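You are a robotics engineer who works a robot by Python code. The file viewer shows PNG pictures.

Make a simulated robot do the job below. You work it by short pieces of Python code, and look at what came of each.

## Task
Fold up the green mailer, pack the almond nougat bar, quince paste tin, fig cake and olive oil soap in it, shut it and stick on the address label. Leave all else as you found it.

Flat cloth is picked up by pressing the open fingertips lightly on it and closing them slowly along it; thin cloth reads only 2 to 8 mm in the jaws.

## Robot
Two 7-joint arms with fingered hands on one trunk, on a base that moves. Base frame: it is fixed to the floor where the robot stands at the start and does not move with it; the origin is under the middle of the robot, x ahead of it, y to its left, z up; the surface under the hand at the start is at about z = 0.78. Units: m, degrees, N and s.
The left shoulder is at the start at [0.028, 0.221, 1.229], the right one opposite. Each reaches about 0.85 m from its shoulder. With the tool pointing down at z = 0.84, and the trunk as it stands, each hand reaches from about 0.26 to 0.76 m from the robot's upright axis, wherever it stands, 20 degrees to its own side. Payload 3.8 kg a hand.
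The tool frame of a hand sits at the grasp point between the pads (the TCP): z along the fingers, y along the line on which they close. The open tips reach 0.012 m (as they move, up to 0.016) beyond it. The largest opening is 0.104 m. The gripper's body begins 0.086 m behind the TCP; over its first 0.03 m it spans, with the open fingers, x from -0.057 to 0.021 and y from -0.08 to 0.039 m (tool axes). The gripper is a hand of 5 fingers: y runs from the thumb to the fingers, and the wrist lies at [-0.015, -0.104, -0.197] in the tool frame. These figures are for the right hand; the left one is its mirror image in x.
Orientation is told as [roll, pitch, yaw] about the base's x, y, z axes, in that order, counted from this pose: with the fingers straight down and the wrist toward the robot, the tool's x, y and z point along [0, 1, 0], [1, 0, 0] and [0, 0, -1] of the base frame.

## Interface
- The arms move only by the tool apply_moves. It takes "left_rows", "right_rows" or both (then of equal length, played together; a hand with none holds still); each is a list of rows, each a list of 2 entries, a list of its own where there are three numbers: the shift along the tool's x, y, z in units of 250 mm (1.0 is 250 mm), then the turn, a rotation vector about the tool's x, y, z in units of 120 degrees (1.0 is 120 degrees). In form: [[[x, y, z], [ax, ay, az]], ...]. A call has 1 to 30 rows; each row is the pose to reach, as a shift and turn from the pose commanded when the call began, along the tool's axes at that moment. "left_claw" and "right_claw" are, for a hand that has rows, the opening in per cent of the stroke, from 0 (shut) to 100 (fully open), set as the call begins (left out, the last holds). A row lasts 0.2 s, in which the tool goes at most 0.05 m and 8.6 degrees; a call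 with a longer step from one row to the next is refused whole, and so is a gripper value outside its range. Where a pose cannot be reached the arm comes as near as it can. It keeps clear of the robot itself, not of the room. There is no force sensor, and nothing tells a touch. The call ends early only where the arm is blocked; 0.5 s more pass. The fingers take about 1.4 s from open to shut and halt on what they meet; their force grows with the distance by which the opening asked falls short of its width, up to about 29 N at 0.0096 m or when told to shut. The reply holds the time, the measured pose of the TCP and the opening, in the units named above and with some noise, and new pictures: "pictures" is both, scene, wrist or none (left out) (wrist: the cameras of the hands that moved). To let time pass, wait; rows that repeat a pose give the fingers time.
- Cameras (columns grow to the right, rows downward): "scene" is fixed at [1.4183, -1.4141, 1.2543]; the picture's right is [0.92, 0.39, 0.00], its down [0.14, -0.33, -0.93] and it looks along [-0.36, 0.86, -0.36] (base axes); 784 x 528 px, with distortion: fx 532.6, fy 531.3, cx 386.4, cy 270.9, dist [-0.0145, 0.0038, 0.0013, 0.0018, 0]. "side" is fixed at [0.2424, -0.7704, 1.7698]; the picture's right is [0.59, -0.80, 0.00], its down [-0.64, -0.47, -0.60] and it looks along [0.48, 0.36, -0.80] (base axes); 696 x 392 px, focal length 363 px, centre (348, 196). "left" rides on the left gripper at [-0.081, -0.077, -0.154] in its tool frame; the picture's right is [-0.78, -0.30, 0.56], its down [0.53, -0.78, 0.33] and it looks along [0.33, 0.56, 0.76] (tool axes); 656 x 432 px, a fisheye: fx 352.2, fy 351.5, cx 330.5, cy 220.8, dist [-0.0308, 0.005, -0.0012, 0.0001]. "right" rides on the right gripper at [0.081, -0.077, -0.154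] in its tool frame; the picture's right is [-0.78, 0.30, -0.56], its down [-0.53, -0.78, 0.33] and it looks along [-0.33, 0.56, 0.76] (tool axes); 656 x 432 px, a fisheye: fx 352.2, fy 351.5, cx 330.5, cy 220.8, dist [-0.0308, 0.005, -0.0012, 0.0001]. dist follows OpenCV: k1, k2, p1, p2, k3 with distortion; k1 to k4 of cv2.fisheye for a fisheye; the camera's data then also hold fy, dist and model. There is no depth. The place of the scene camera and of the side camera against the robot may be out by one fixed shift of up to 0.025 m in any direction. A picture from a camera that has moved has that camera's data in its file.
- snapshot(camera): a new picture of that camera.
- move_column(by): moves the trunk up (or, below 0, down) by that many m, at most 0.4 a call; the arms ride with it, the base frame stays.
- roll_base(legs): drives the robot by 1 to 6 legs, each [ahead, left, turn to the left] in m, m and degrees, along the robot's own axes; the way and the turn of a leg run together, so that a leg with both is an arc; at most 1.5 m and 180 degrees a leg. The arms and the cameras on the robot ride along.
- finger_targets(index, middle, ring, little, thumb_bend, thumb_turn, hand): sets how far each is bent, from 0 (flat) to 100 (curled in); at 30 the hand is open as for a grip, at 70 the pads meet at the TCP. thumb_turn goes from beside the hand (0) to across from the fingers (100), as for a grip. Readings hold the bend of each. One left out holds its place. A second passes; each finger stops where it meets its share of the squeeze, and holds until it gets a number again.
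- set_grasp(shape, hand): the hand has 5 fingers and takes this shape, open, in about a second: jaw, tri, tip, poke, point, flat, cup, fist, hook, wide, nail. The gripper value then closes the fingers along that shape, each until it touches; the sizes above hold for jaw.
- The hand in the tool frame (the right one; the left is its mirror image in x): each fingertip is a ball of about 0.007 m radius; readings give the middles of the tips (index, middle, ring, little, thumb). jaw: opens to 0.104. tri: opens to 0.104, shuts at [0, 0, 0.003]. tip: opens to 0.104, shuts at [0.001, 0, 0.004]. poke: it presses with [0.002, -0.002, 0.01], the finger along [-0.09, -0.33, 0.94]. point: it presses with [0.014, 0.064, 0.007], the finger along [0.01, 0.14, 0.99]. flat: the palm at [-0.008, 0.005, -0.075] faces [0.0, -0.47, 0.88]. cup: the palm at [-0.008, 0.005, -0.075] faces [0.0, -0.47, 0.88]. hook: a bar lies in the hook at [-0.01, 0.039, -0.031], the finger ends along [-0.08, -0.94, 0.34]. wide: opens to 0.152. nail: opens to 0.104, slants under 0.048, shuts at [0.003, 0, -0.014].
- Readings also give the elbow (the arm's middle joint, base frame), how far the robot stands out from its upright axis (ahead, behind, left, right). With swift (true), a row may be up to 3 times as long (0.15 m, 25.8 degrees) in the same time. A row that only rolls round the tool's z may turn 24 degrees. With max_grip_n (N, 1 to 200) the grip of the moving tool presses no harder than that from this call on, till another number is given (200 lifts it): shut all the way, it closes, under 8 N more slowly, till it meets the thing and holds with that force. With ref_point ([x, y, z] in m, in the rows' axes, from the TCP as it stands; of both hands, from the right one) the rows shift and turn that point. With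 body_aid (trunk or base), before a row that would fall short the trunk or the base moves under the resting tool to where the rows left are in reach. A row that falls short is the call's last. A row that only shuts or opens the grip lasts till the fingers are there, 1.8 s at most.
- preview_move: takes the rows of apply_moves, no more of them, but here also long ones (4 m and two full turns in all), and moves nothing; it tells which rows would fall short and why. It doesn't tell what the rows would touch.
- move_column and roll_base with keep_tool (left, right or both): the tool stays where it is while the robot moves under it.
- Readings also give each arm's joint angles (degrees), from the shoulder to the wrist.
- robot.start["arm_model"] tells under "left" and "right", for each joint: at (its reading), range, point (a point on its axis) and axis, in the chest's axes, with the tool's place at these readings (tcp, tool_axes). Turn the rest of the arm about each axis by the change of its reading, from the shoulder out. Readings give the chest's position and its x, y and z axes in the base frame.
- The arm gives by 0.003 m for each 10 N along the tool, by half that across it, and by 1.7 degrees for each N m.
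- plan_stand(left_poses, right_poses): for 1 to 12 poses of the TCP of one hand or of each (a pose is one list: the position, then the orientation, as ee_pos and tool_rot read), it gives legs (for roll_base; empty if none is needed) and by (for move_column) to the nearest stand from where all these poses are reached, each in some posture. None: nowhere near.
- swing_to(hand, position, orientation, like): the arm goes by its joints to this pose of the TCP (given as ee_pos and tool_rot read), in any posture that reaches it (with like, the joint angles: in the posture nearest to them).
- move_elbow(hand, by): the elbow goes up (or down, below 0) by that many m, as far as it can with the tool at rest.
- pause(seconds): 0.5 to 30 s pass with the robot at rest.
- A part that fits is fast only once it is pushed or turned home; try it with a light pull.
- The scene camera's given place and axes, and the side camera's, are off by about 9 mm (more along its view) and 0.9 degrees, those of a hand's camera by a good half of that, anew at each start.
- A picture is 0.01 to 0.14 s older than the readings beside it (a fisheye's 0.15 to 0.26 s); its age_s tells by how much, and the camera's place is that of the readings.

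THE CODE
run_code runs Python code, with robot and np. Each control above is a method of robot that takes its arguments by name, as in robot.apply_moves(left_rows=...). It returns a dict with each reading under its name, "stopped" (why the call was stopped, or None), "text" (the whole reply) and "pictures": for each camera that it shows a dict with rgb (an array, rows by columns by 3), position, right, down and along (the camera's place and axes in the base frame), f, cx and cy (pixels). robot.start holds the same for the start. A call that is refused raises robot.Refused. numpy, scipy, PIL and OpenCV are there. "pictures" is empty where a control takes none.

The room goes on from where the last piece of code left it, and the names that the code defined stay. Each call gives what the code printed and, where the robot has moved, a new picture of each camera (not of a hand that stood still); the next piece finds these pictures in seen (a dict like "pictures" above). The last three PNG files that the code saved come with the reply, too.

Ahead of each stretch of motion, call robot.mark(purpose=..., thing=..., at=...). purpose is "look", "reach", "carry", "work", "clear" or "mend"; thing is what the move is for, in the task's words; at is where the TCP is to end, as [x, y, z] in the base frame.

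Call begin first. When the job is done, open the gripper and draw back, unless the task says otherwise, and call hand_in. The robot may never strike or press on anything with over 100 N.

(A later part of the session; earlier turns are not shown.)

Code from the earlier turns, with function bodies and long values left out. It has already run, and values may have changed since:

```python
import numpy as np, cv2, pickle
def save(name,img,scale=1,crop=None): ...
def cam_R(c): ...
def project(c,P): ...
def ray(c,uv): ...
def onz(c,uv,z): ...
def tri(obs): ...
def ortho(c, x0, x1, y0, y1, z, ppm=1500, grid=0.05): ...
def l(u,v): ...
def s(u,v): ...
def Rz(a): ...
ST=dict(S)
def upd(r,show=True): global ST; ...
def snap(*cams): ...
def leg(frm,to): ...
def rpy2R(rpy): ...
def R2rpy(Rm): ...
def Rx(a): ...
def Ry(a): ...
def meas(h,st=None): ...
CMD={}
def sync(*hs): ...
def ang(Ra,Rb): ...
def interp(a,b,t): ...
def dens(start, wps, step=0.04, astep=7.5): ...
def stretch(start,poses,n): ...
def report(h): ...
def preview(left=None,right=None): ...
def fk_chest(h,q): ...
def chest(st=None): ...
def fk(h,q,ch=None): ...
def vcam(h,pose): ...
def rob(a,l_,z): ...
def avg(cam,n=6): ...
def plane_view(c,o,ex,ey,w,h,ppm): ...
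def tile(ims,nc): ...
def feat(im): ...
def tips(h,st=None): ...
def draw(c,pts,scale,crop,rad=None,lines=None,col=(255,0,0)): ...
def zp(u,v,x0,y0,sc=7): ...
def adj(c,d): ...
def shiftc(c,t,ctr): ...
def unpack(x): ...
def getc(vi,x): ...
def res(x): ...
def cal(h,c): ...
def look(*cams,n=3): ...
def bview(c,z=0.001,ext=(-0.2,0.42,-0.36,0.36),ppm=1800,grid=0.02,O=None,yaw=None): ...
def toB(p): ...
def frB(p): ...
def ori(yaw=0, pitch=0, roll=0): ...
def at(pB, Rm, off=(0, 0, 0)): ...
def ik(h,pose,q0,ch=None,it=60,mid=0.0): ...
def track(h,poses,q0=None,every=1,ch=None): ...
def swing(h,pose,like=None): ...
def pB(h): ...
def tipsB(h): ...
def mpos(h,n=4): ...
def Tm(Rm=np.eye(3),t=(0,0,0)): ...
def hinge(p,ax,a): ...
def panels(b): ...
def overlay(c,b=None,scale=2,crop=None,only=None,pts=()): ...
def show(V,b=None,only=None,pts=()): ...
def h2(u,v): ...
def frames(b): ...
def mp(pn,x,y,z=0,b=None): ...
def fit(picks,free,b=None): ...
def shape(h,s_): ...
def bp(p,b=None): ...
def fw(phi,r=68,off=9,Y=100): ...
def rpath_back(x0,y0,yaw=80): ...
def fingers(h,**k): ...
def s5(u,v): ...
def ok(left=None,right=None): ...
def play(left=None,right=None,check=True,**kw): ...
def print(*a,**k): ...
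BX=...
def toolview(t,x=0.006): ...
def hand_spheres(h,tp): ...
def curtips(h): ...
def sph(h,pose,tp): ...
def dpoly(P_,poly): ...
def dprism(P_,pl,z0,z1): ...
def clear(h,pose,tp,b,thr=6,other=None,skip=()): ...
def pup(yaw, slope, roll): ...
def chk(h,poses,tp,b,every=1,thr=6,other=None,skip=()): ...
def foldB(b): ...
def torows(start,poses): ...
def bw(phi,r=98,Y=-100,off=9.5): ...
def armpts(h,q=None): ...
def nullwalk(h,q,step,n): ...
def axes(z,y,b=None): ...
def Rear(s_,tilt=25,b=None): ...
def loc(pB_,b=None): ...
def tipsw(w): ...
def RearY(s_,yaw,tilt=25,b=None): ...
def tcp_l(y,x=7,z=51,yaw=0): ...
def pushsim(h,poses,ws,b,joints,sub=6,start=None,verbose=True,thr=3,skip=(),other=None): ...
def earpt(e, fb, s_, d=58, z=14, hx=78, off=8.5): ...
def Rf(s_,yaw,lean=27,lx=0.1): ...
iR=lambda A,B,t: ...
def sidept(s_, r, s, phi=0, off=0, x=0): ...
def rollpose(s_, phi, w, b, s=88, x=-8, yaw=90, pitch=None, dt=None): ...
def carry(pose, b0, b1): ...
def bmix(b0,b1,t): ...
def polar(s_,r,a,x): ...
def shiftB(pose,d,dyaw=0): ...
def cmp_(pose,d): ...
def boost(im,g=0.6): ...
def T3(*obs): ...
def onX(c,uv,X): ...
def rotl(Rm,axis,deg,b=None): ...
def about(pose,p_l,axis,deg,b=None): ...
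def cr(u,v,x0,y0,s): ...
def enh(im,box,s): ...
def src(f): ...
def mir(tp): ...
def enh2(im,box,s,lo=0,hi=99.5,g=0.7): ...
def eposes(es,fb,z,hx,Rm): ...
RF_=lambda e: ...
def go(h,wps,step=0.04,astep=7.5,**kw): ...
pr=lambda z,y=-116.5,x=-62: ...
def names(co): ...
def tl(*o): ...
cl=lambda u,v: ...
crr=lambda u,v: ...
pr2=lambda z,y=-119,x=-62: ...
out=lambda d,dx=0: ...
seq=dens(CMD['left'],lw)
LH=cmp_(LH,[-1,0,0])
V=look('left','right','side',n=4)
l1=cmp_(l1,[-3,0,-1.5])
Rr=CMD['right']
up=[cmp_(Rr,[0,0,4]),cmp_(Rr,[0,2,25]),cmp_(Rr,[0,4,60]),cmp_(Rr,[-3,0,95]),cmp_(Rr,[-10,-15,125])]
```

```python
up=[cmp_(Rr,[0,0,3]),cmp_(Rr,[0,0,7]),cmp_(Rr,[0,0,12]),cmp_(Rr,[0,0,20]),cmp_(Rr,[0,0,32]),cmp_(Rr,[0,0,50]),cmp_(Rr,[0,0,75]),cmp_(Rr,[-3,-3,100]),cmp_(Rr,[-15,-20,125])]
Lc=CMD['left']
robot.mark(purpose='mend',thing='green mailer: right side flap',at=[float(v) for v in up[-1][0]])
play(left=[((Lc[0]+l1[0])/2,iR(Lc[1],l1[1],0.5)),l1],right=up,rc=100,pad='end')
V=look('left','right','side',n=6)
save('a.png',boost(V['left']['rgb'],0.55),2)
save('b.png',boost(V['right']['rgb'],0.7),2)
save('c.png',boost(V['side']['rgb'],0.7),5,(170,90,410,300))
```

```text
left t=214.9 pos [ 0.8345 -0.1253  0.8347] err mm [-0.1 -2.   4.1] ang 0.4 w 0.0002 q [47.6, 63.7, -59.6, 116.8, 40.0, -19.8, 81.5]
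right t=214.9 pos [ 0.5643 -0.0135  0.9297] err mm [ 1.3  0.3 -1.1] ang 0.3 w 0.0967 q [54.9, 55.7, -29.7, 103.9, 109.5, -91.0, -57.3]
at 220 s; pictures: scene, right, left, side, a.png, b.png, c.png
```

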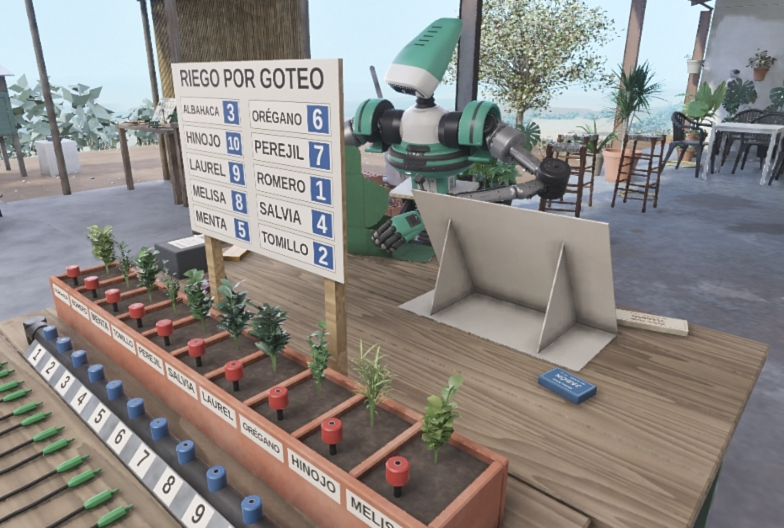

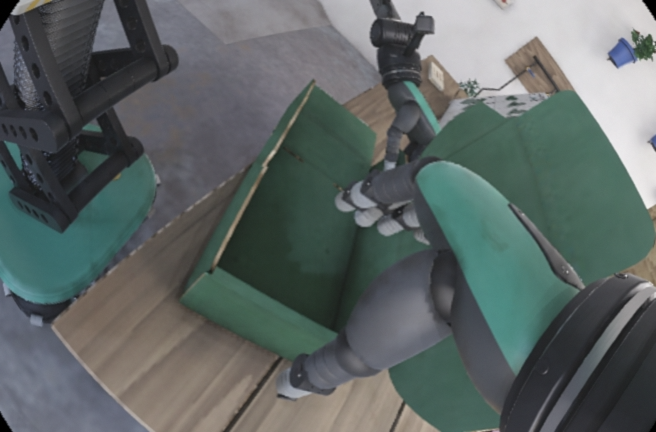

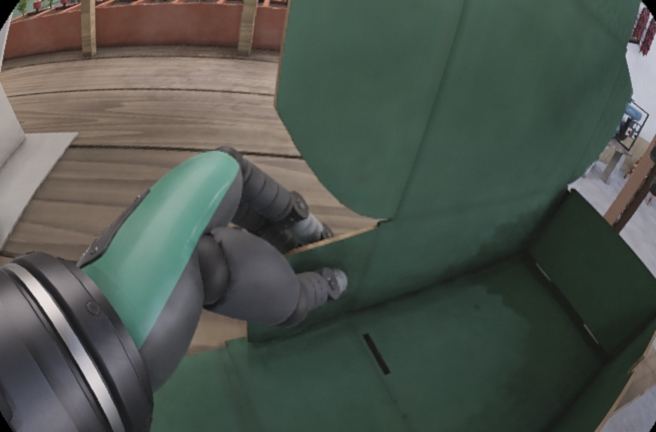

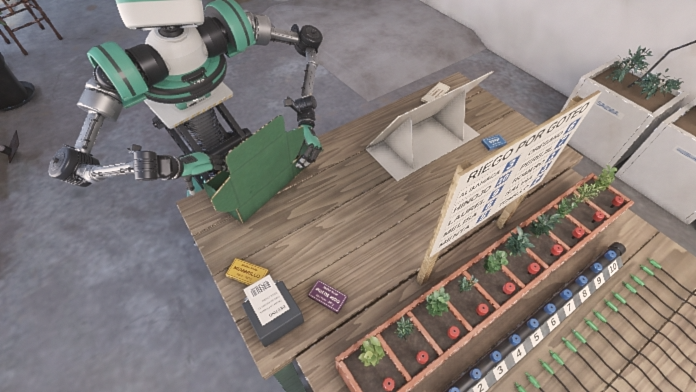

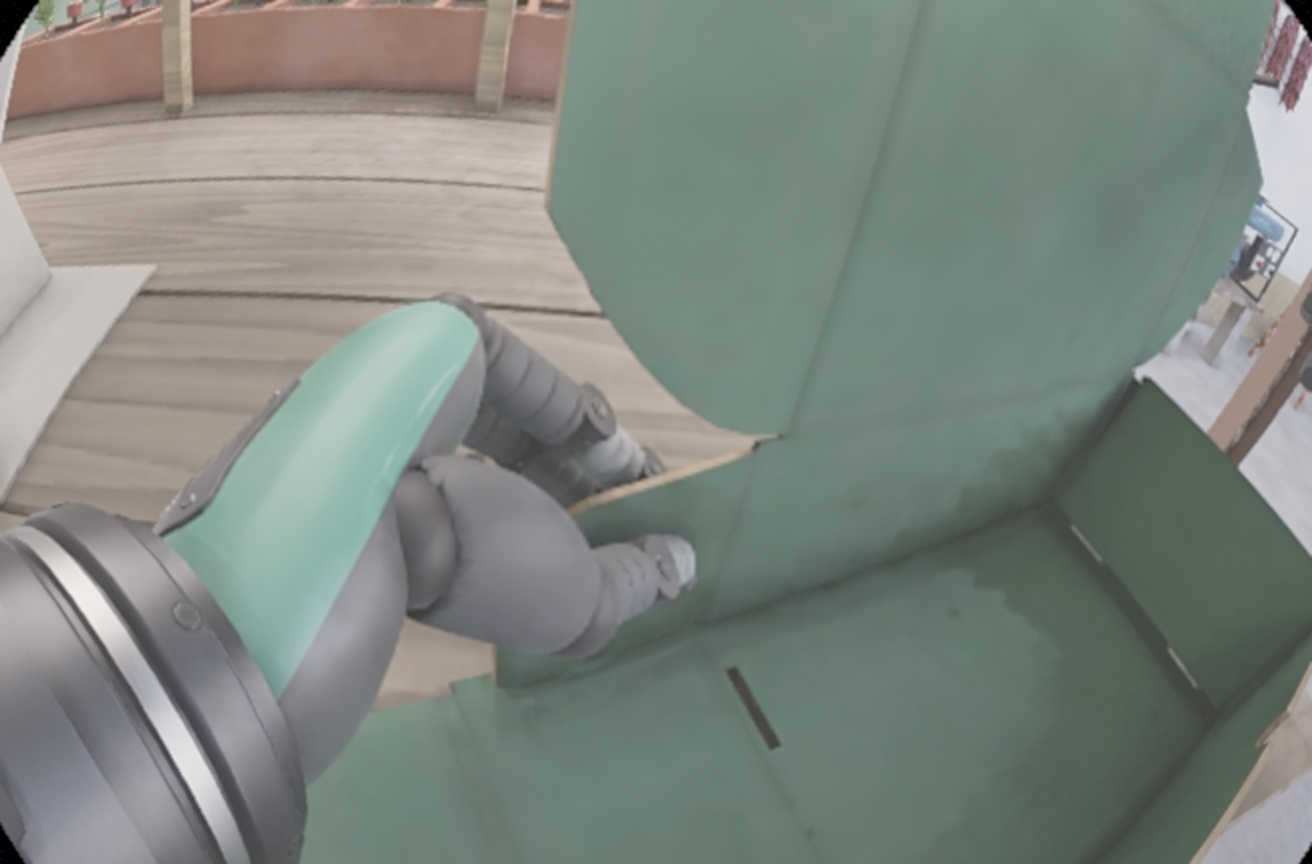

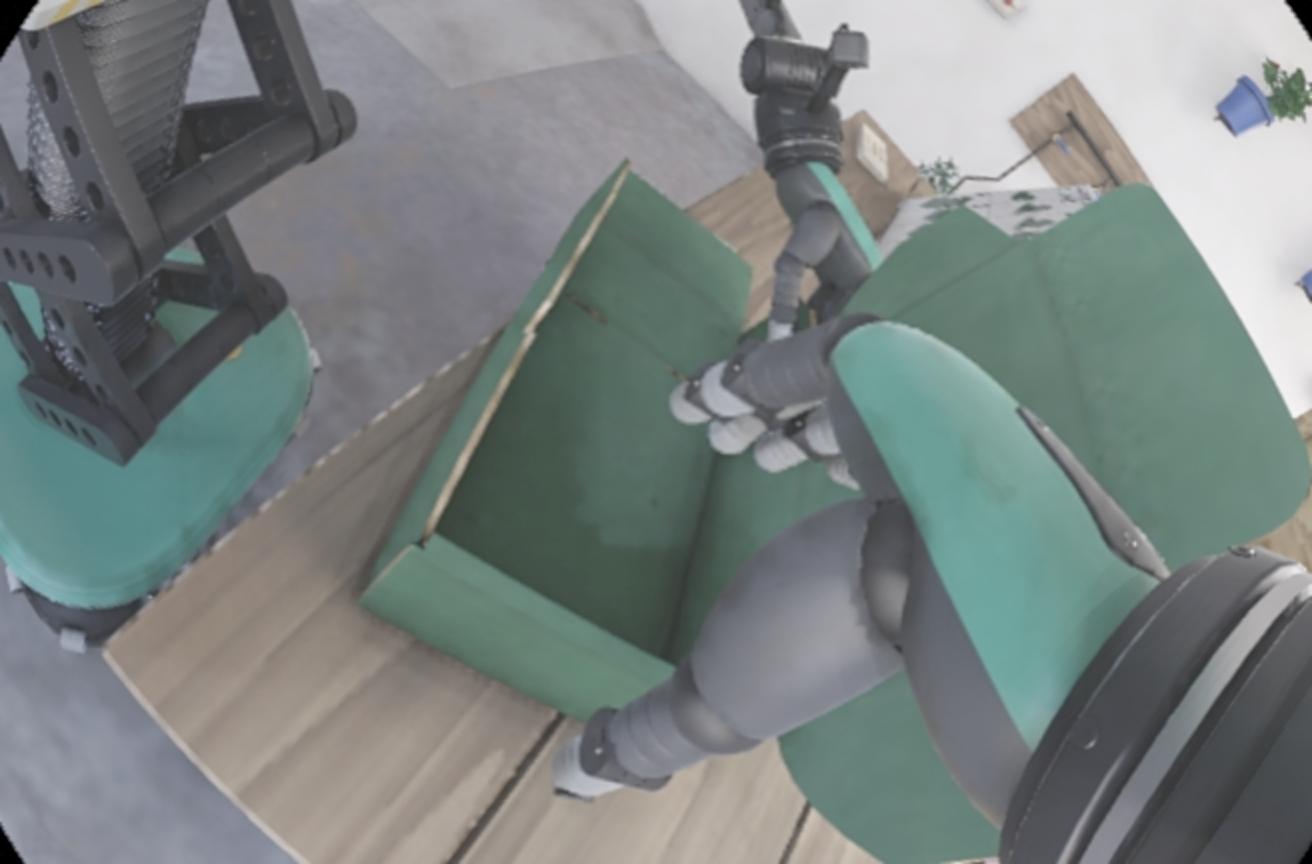

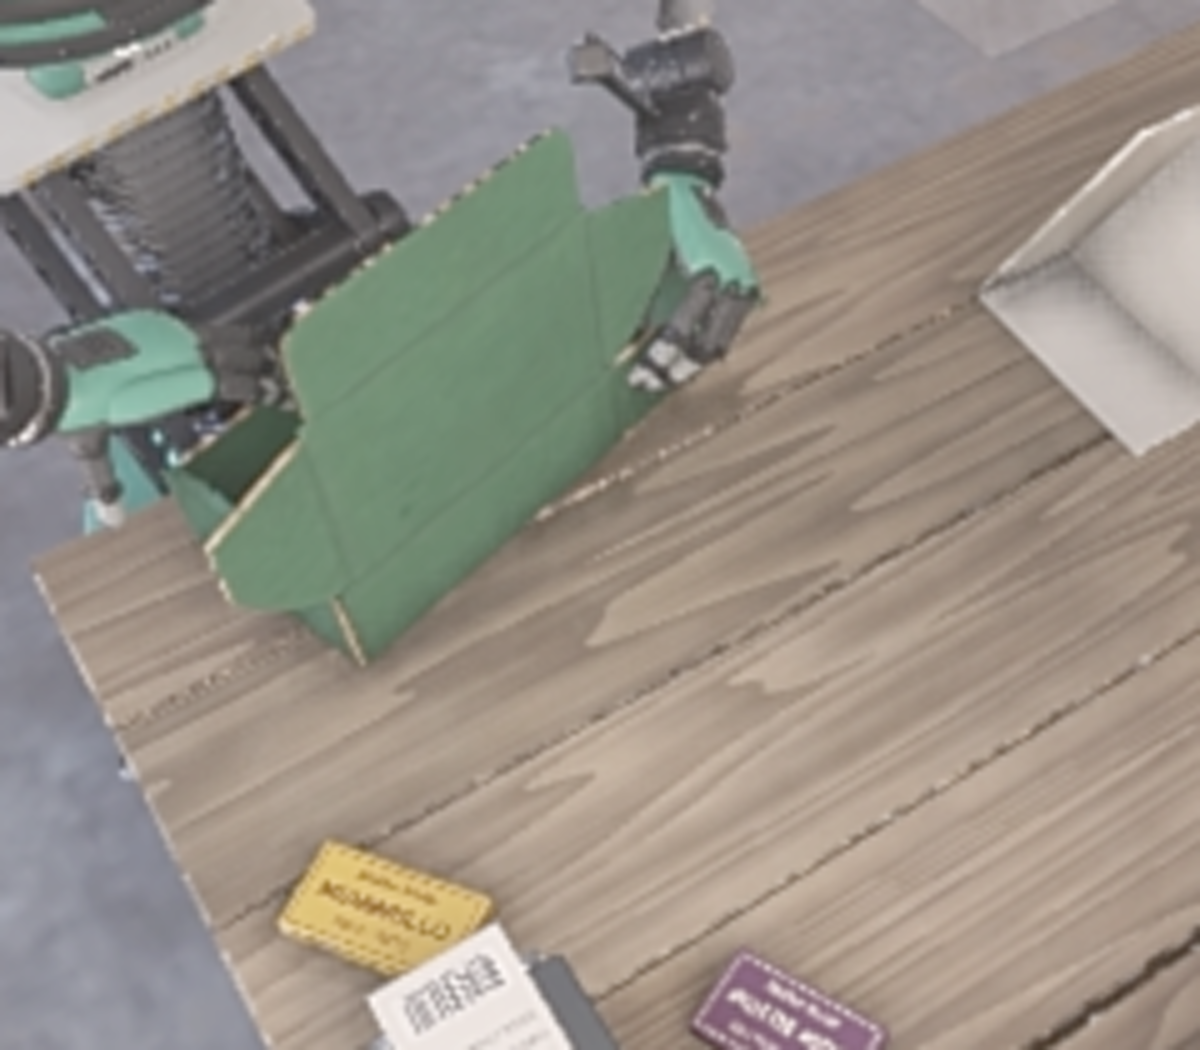

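```python
V=look('left','right','side',n=10)
save('a.png',enh2(V['left']['rgb'],(510,170,656,380),5,hi=75,g=0.7))
save('b.png',enh2(V['right']['rgb'],(170,250,270,330),10))
picks=[(V['right'],h2(361,602),'sR',(-80,-123)),(V['right'],h2(412,543),'sR',(-80,-208)),
 (V['right'],h2(966,207),'dL',(284,186)),(V['right'],h2(752,268),'iL',(74,296)),(V['right'],h2(586,308),'base',(-42.5,115.5)),(V['right'],h2(530,338),'F',(-163,-10)),
 (V['left'],h2(753,708),'base',(42.5,115.5)),(V['left'],h2(786,436),'lid',(162,112)),(V['left'],h2(1134,370),'lid',(162,-112)),(V['left'],h2(452,682),'sL',(80,208)),(V['left'],h2(549,208),'dL',(225,186)),(V['left'],h2(1260,742),'F',(-163,10)),
 (V['side'],s5(365,663),'base',(79,-122)),(V['side'],s5(208,548),'dR',(284,-186)),(V['side'],s5(668,188),'dL',(284,186))]
b=fit(picks,['x','y','z','yaw','roll','pitch','sR','F','Bk'],dict(BX))
```

```text
{'x': -65.6, 'y': -67.7, 'z': 1.3, 'yaw': 7.1, 'roll': 0.5, 'pitch': -1.5, 'sR': 90.8, 'F': 93.3, 'Bk': 84.6} res [-4.2  1.8 -3.8 -0.6  1.  -0.9  1.8 -0.7 -1.9  2.5  0.4 -0.3  0.6 -1.5 -0.4 -1.6 -2.2  0.7 -3.4 -0.1 -0.5  4.5  4.6 -0.7 -0.3  0.5 -0.4  1.7 -0.6 -1.3]
at 229 s; pictures: a.png, b.png
```

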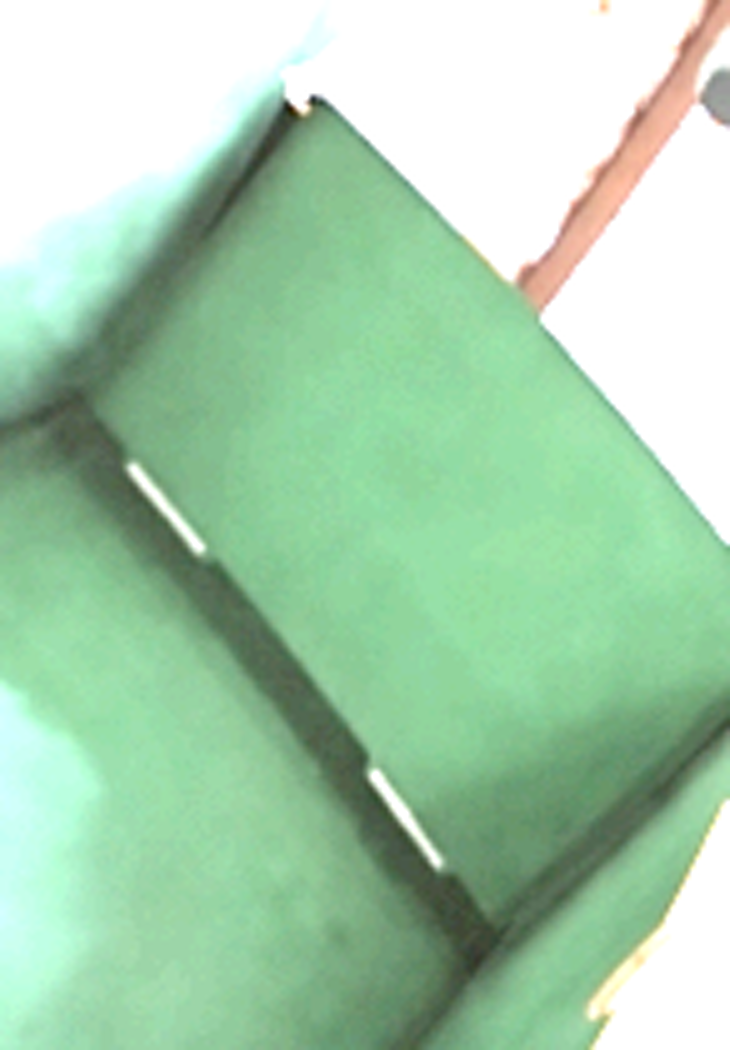

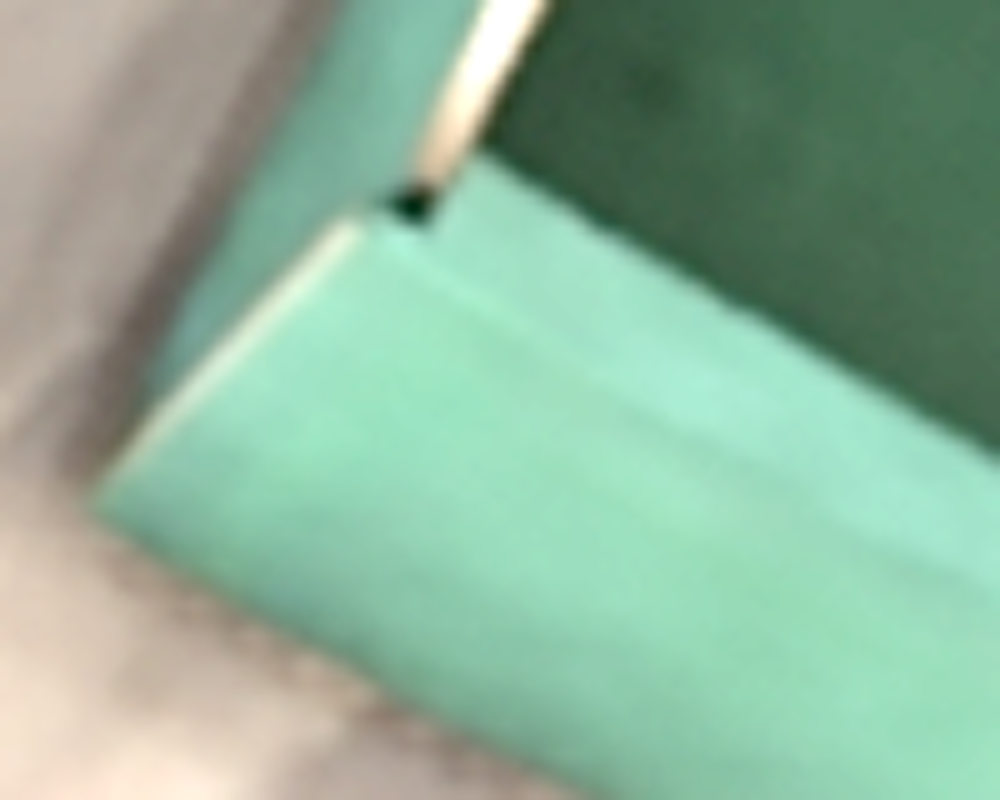

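```python
BX.update(b)
c=V['left']
def locf(pw,b=None):
    b=b or BX
    Tb=frames(b)['base']
    return (np.linalg.inv(Tb)@np.r_[toB(pw)*1000,1])[:3]
print(np.round(frames(BX)['base'],3))
for uv in [(166,508),(406,818)]:
    print([np.round(locf(onz(c,cr(*uv,510,170,5),0.779+z/1000)),1).tolist() for z in (8,12,16,20,24)])
# top silhouette of the ridge
for uv in [(322,100),(480,255),(620,412)]:
    print([np.round(locf(onz(c,cr(*uv,510,170,5),0.779+z/1000)),1).tolist() for z in (88,92,96)])
print(ST['time_s'])
```

```text
[[  0.992  -0.124  -0.025 -65.6  ]
 [  0.124   0.992  -0.012 -67.7  ]
 [  0.026   0.009   1.      1.3  ]
 [  0.      0.      0.      1.   ]]
[[43.3, -93.2, 6.4], [42.2, -86.7, 10.4], [41.0, -80.2, 14.3], [39.9, -73.8, 18.3], [38.7, -67.3, 22.3]]
[[-41.6, -93.3, 8.6], [-41.0, -86.8, 12.5], [-40.4, -80.3, 16.5], [-39.9, -73.8, 20.4], [-39.3, -67.3, 24.3]]
[[76.7, -115.5, 85.7], [73.6, -103.8, 89.7], [70.5, -92.2, 93.7]]
[[30.8, -118.3, 87.0], [29.3, -106.6, 90.9], [27.8, -94.8, 94.8]]
[[-12.2, -118.7, 88.1], [-12.2, -106.9, 92.0], [-12.3, -95.1, 95.9]]
214.9
at 229 s; pictures: none, as the robot has not moved
```

```python
def rdir(c,uv):
    d=ray(c,uv); d=d[1] if isinstance(d,tuple) else d
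    return np.array(d)/np.linalg.norm(d)
def plane(c,uvs):
    D=np.array([rdir(c,u) for u in uvs]); n=np.linalg.svd(D)[2][-1]; return n,np.array(c['position'])
def hit(c,uv,pl):
    d=rdir(c,uv); o=np.array(c['position']); n,p=pl
    return o+d*((p-o)@n)/(d@n)
plR=plane(V['right'],[cr(485,152,170,250,10),cr(1000,457,170,250,10),h2(675,667)])
for uv in [(322,100),(480,255),(620,412),(728,545)]:
    p=hit(V['left'],cr(*uv,510,170,5),plR); print(np.round(loc(toB(p)*1000),1),np.round(locf(p),1))
print(np.round(np.array(tipsw(50)),1))
print(np.round(CMD['right'][1],3))
```

```text
[  74.4 -116.2   88. ] [  76.7 -115.5   85.8]
[  28.2 -116.2   89. ] [  30.4 -115.5   87.9]
[ -14.5 -115.9   89.2] [ -12.2 -115.1   89.3]
[ -49.2 -115.6   89.4] [ -46.9 -114.9   90.4]
[[  6.1  31.    3.8]
 [-11.3  31.    3.2]
 [-27.3  32.3   0.4]
 [-42.4  33.  -12.5]
 [  0.  -32.7   2.6]]
[[ 0.017  0.99   0.139]
 [ 1.    -0.017 -0.002]
 [ 0.     0.139 -0.99 ]]
at 229 s; pictures: none, as the robot has not moved
```

```python
BX.update(z=2,pitch=0,roll=0,Bk=86,F=91.8,sR=90,iR=161)
MF50=np.array([-0.003,0.031,0.0035])
RR=ori(90+BX['yaw'],3)
rz=lambda z,y=-116.5,x=-5: at(bp([x,y,z]),RR,MF50)
seq=dens(CMD['right'],[rz(118),rz(101)],step=0.02)
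chk('right',seq+[rz(96)],tipsw(50),BX,thr=8)
robot.mark(purpose='work',thing='green mailer: ridge of the right wall',at=[float(v) for v in rz(88)[0]])
play(right=seq+[rz(99),rz(94),rz(89)],rc=50)
def tabs(n=8):
    global V
    V=look('left','right',n=n)
    print(ST['right_bend'],np.round([loc(t) for t in tipsB('right')],1).tolist()); report('left')
    save('a.png',enh2(V['left']['rgb'],(510,170,656,380),5,hi=70,g=0.7))
    save('b.png',boost(V['right']['rgb'],0.7),3,(150,130,480,400))
tabs()
```

```text
right 3 {'indexT/iR': 4, 'middleT/iR': 5, 'indexT/sR': 7, 'middleT/sR': 7, 'ringT/iR': 8}
right 4 {'indexT/iR': -1, 'middleT/iR': 0, 'indexT/sR': 2, 'middleT/sR': 3, 'ringT/iR': 3, 'ringT/sR': 6, 'index2/iR': 6, 'middle2/iR': 8}
right t=231.5 pos [ 0.5413 -0.0312  0.87  ] err mm [0.8 0.9 0.1] ang 0.3 w 0.0536 q [52.9, 53.9, -33.4, 98.2, 102.4, -90.2, -64.3]
[49.0, 49.0, 50.0, 50.0, 50.0, 100.0] [[-15.1, -111.5, 88.5], [2.5, -112.7, 89.4], [18.3, -112.9, 92.7], [33.9, -111.2, 105.0], [-9.7, -181.0, 85.9]]
left t=231.5 pos [ 0.8343 -0.1241  0.8341] err mm [-0.3 -0.8  3.5] ang 0.4 w 0.0002 q [47.7, 63.6, -59.6, 116.9, 40.1, -19.8, 81.5]
at 231 s; pictures: scene, right, side, a.png, b.png
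```

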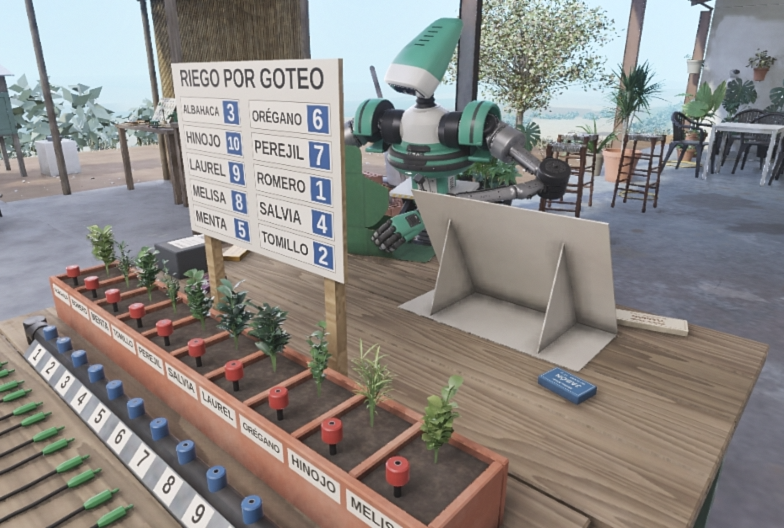

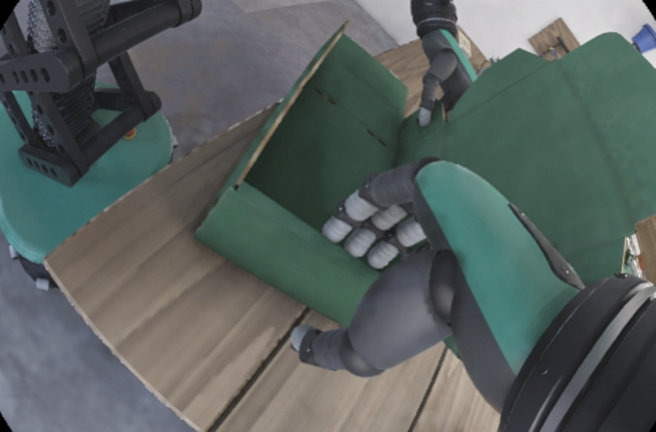

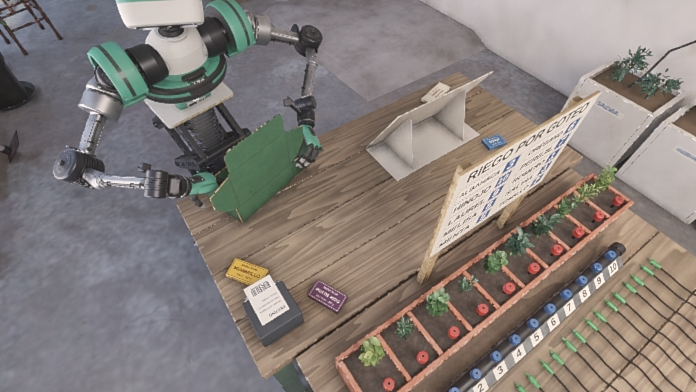

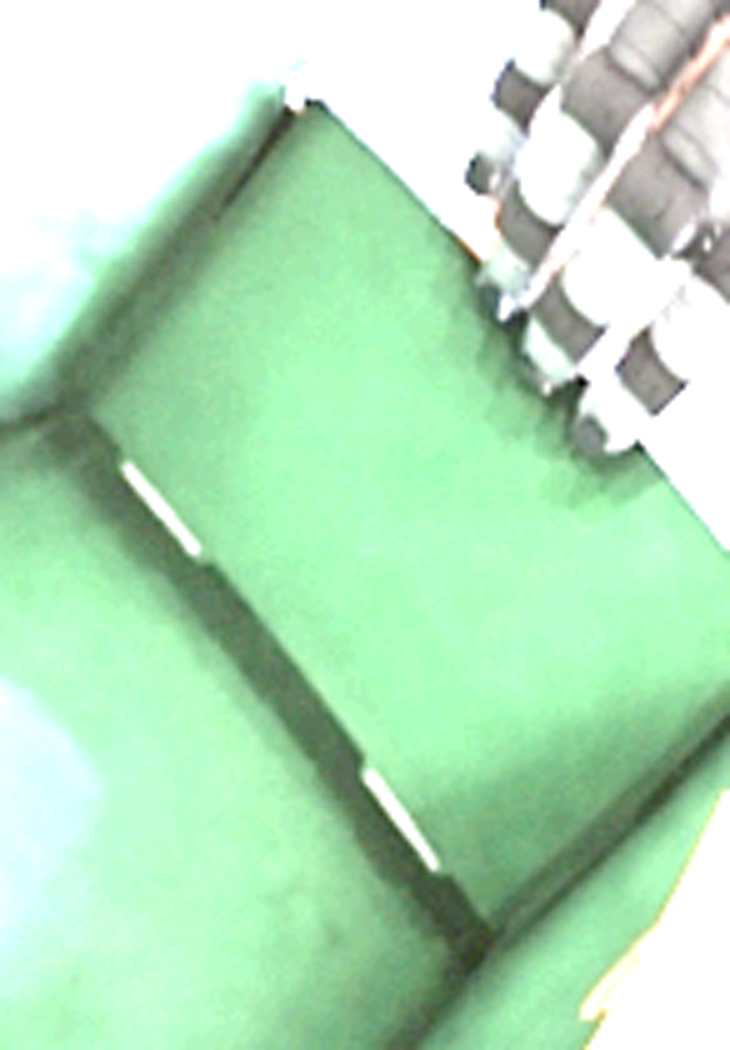

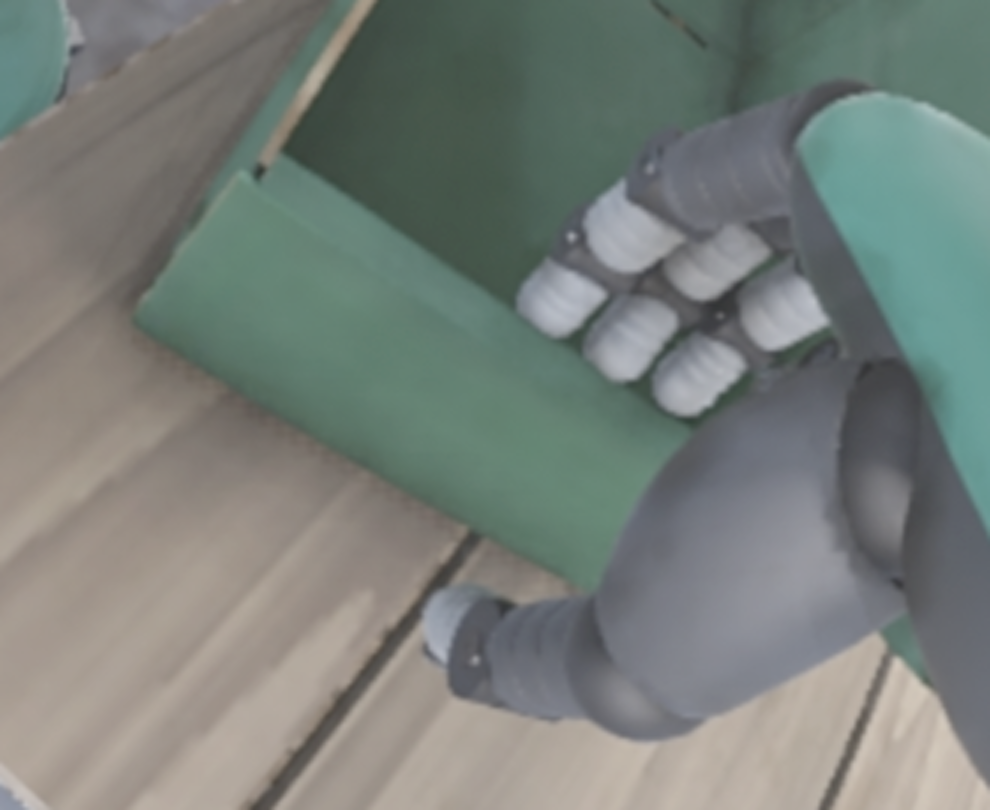

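```python
robot.mark(purpose='work',thing='green mailer: ridge of the right wall',at=[float(v) for v in rz(86,-123)[0]])
play(right=[rz(98,-118),rz(99,-123),rz(93,-123),rz(87,-123)])
tabs()
```

```text
right t=232.8 pos [ 0.5363 -0.0305  0.8751] err mm [2.3 1.5 7.2] ang 0.9 w 0.0534 q [52.6, 54.5, -32.4, 97.5, 103.4, -90.6, -65.5]
[50.0, 48.0, 50.0, 50.0, 50.0, 100.0] [[-14.8, -119.3, 94.6], [1.2, -116.0, 95.6], [17.6, -118.0, 98.2], [33.2, -116.3, 110.6], [-10.3, -186.0, 90.7]]
left t=232.8 pos [ 0.835  -0.1231  0.8339] err mm [0.4 0.2 3.3] ang 0.5 w 0.0002 q [47.6, 63.5, -59.6, 116.8, 40.0, -19.8, 81.5]
at 233 s; pictures: scene, right, side, a.png, b.png
```

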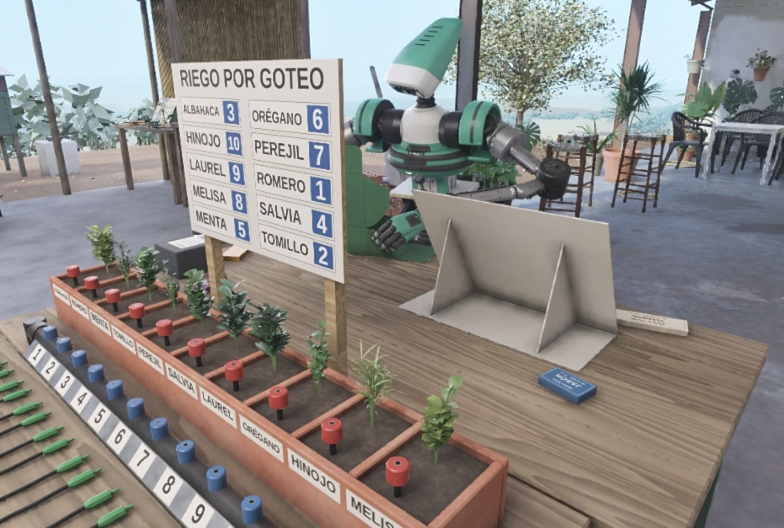

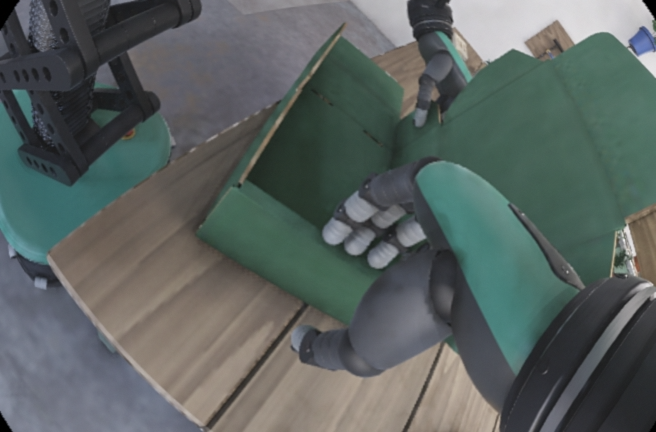

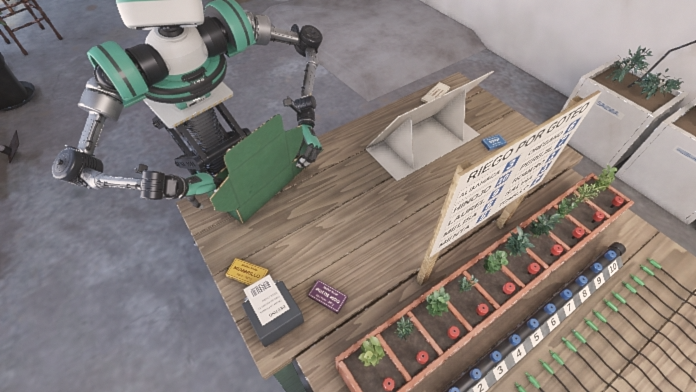

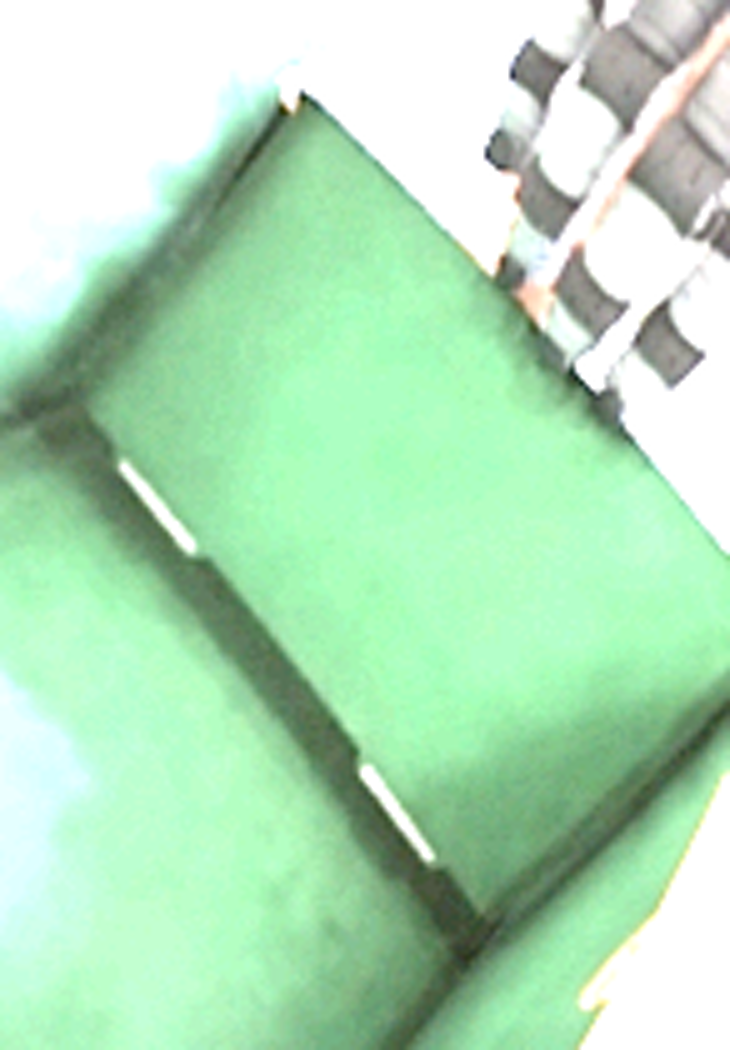

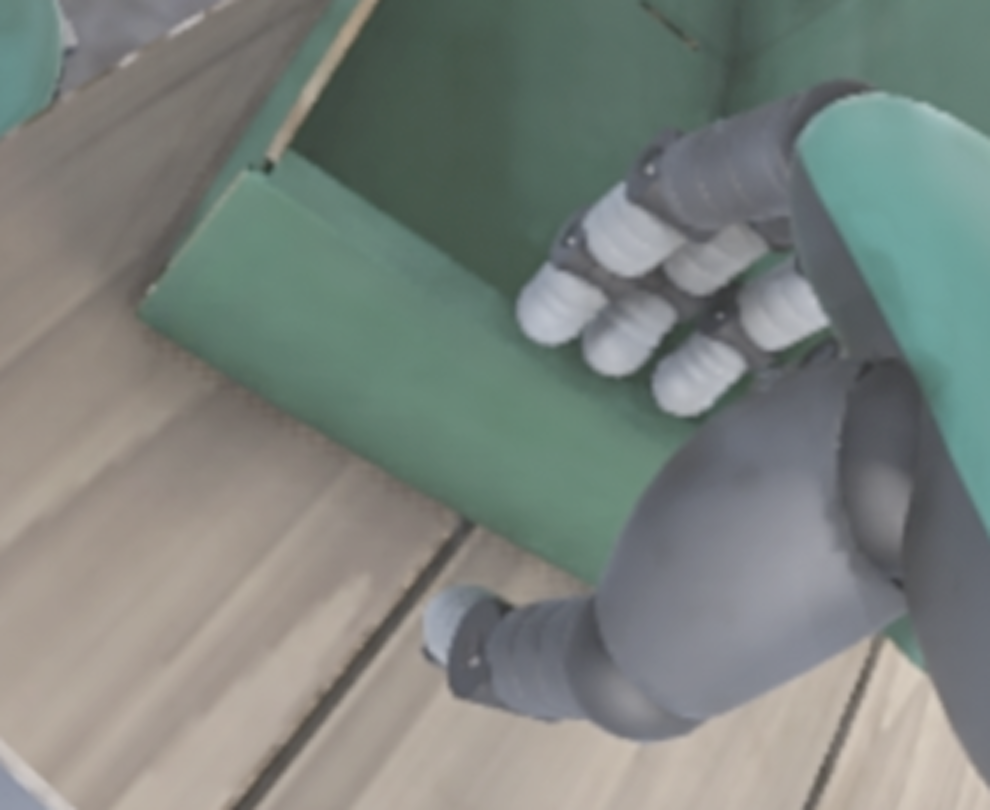

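```python
play(right=[rz(84,-122.5),rz(81,-122)])
tabs()
```

```text
right t=233.7 pos [ 0.5383 -0.0312  0.8717] err mm [3.3 0.8 9.8] ang 1.7 w 0.054 q [52.0, 54.4, -32.3, 97.7, 103.6, -89.9, -65.9]
[49.0, 50.0, 50.0, 50.0, 50.0, 100.0] [[-15.0, -116.0, 90.1], [1.5, -116.3, 92.7], [18.3, -116.0, 95.4], [33.8, -114.6, 107.9], [-9.6, -183.8, 86.8]]
left t=233.7 pos [ 0.8351 -0.1228  0.834 ] err mm [0.5 0.5 3.4] ang 0.5 w 0.0002 q [47.6, 63.5, -59.6, 116.8, 39.9, -19.8, 81.5]
at 234 s; pictures: scene, right, side, a.png, b.png
```

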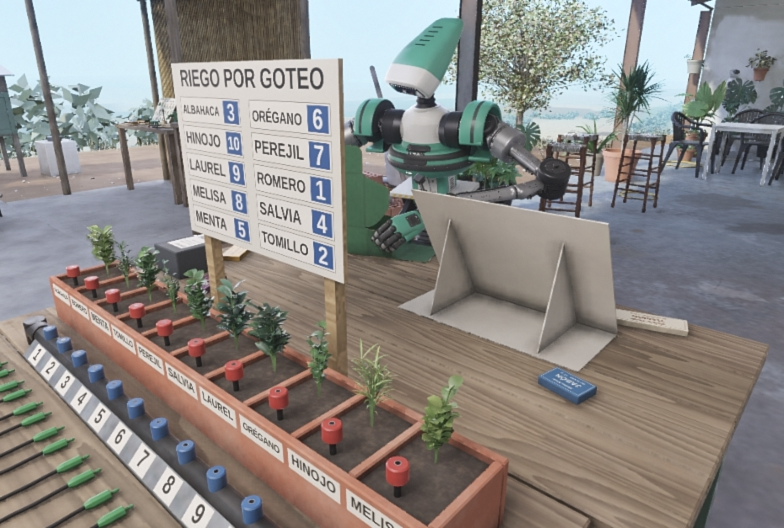

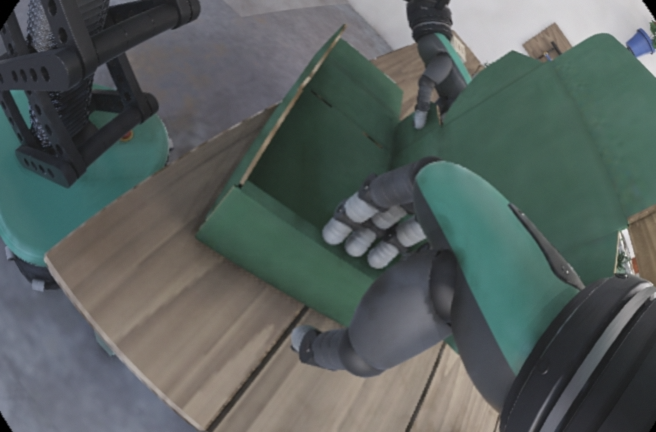

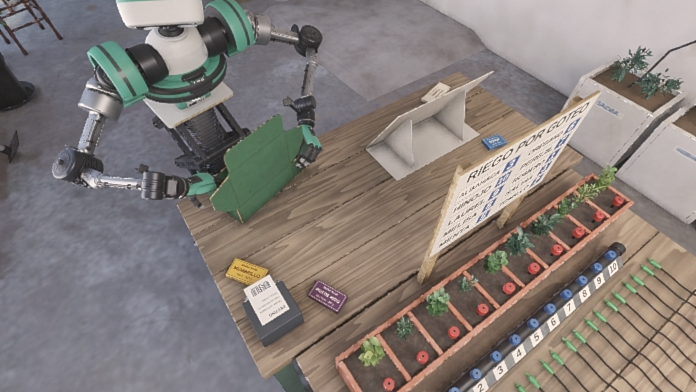

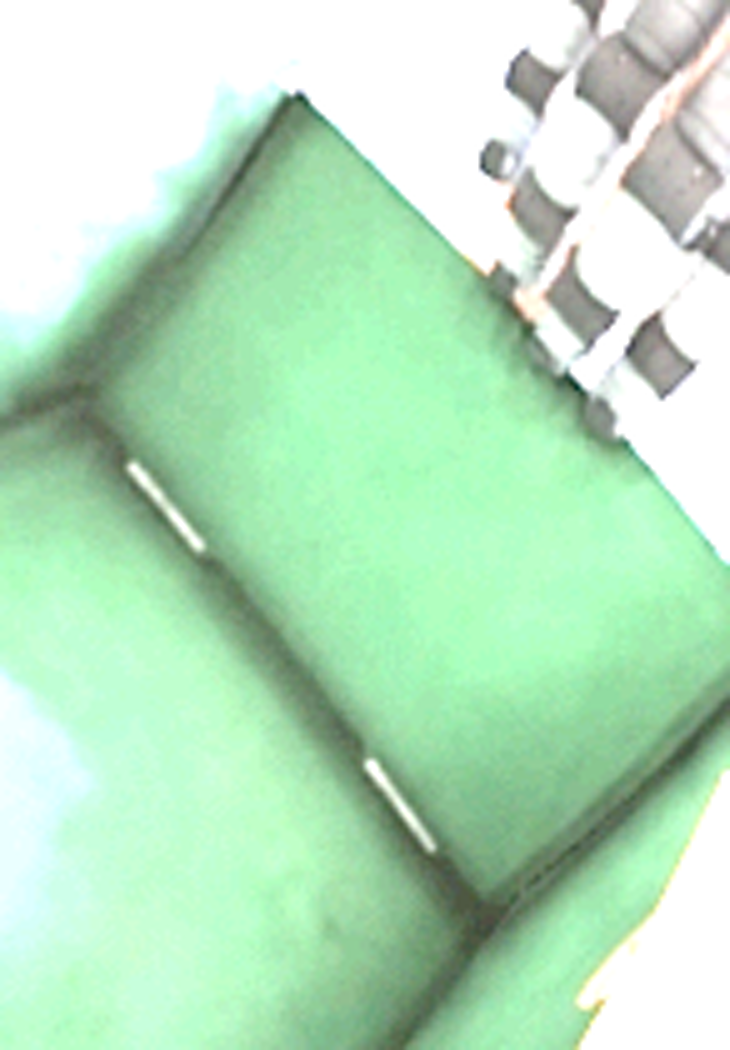

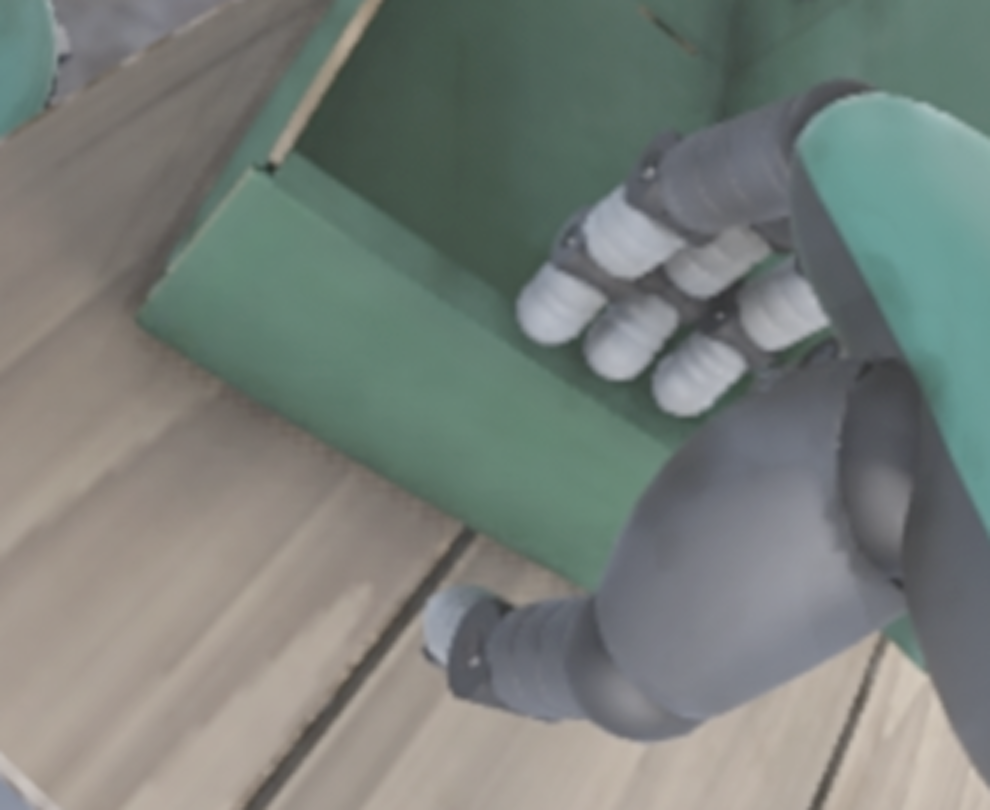

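```python
def tabpos(uvs,zs=(3,4.5,6,8),org=(510,170,5)):
    c=V['left']
    for uv in uvs: print([np.round(loc(toB(onz(c,cr(*uv,*org),0.779+z/1000))*1000),1).tolist() for z in zs])
tabpos([(167,507),(401,805)])
save('a.png',enh2(V['left']['rgb'],(520,245,620,365),9,hi=99,g=0.8))
save('b.png',overlay(V['left'],dict(BX,iR=180,Bk=90),2))
```

```text
[[46.0, -103.2, 3.0], [45.5, -100.8, 4.5], [45.0, -98.3, 6.0], [44.3, -95.1, 8.0]]
[[-38.8, -104.0, 3.0], [-38.7, -101.6, 4.5], [-38.5, -99.1, 6.0], [-38.3, -95.9, 8.0]]
at 234 s; pictures: a.png, b.png
```

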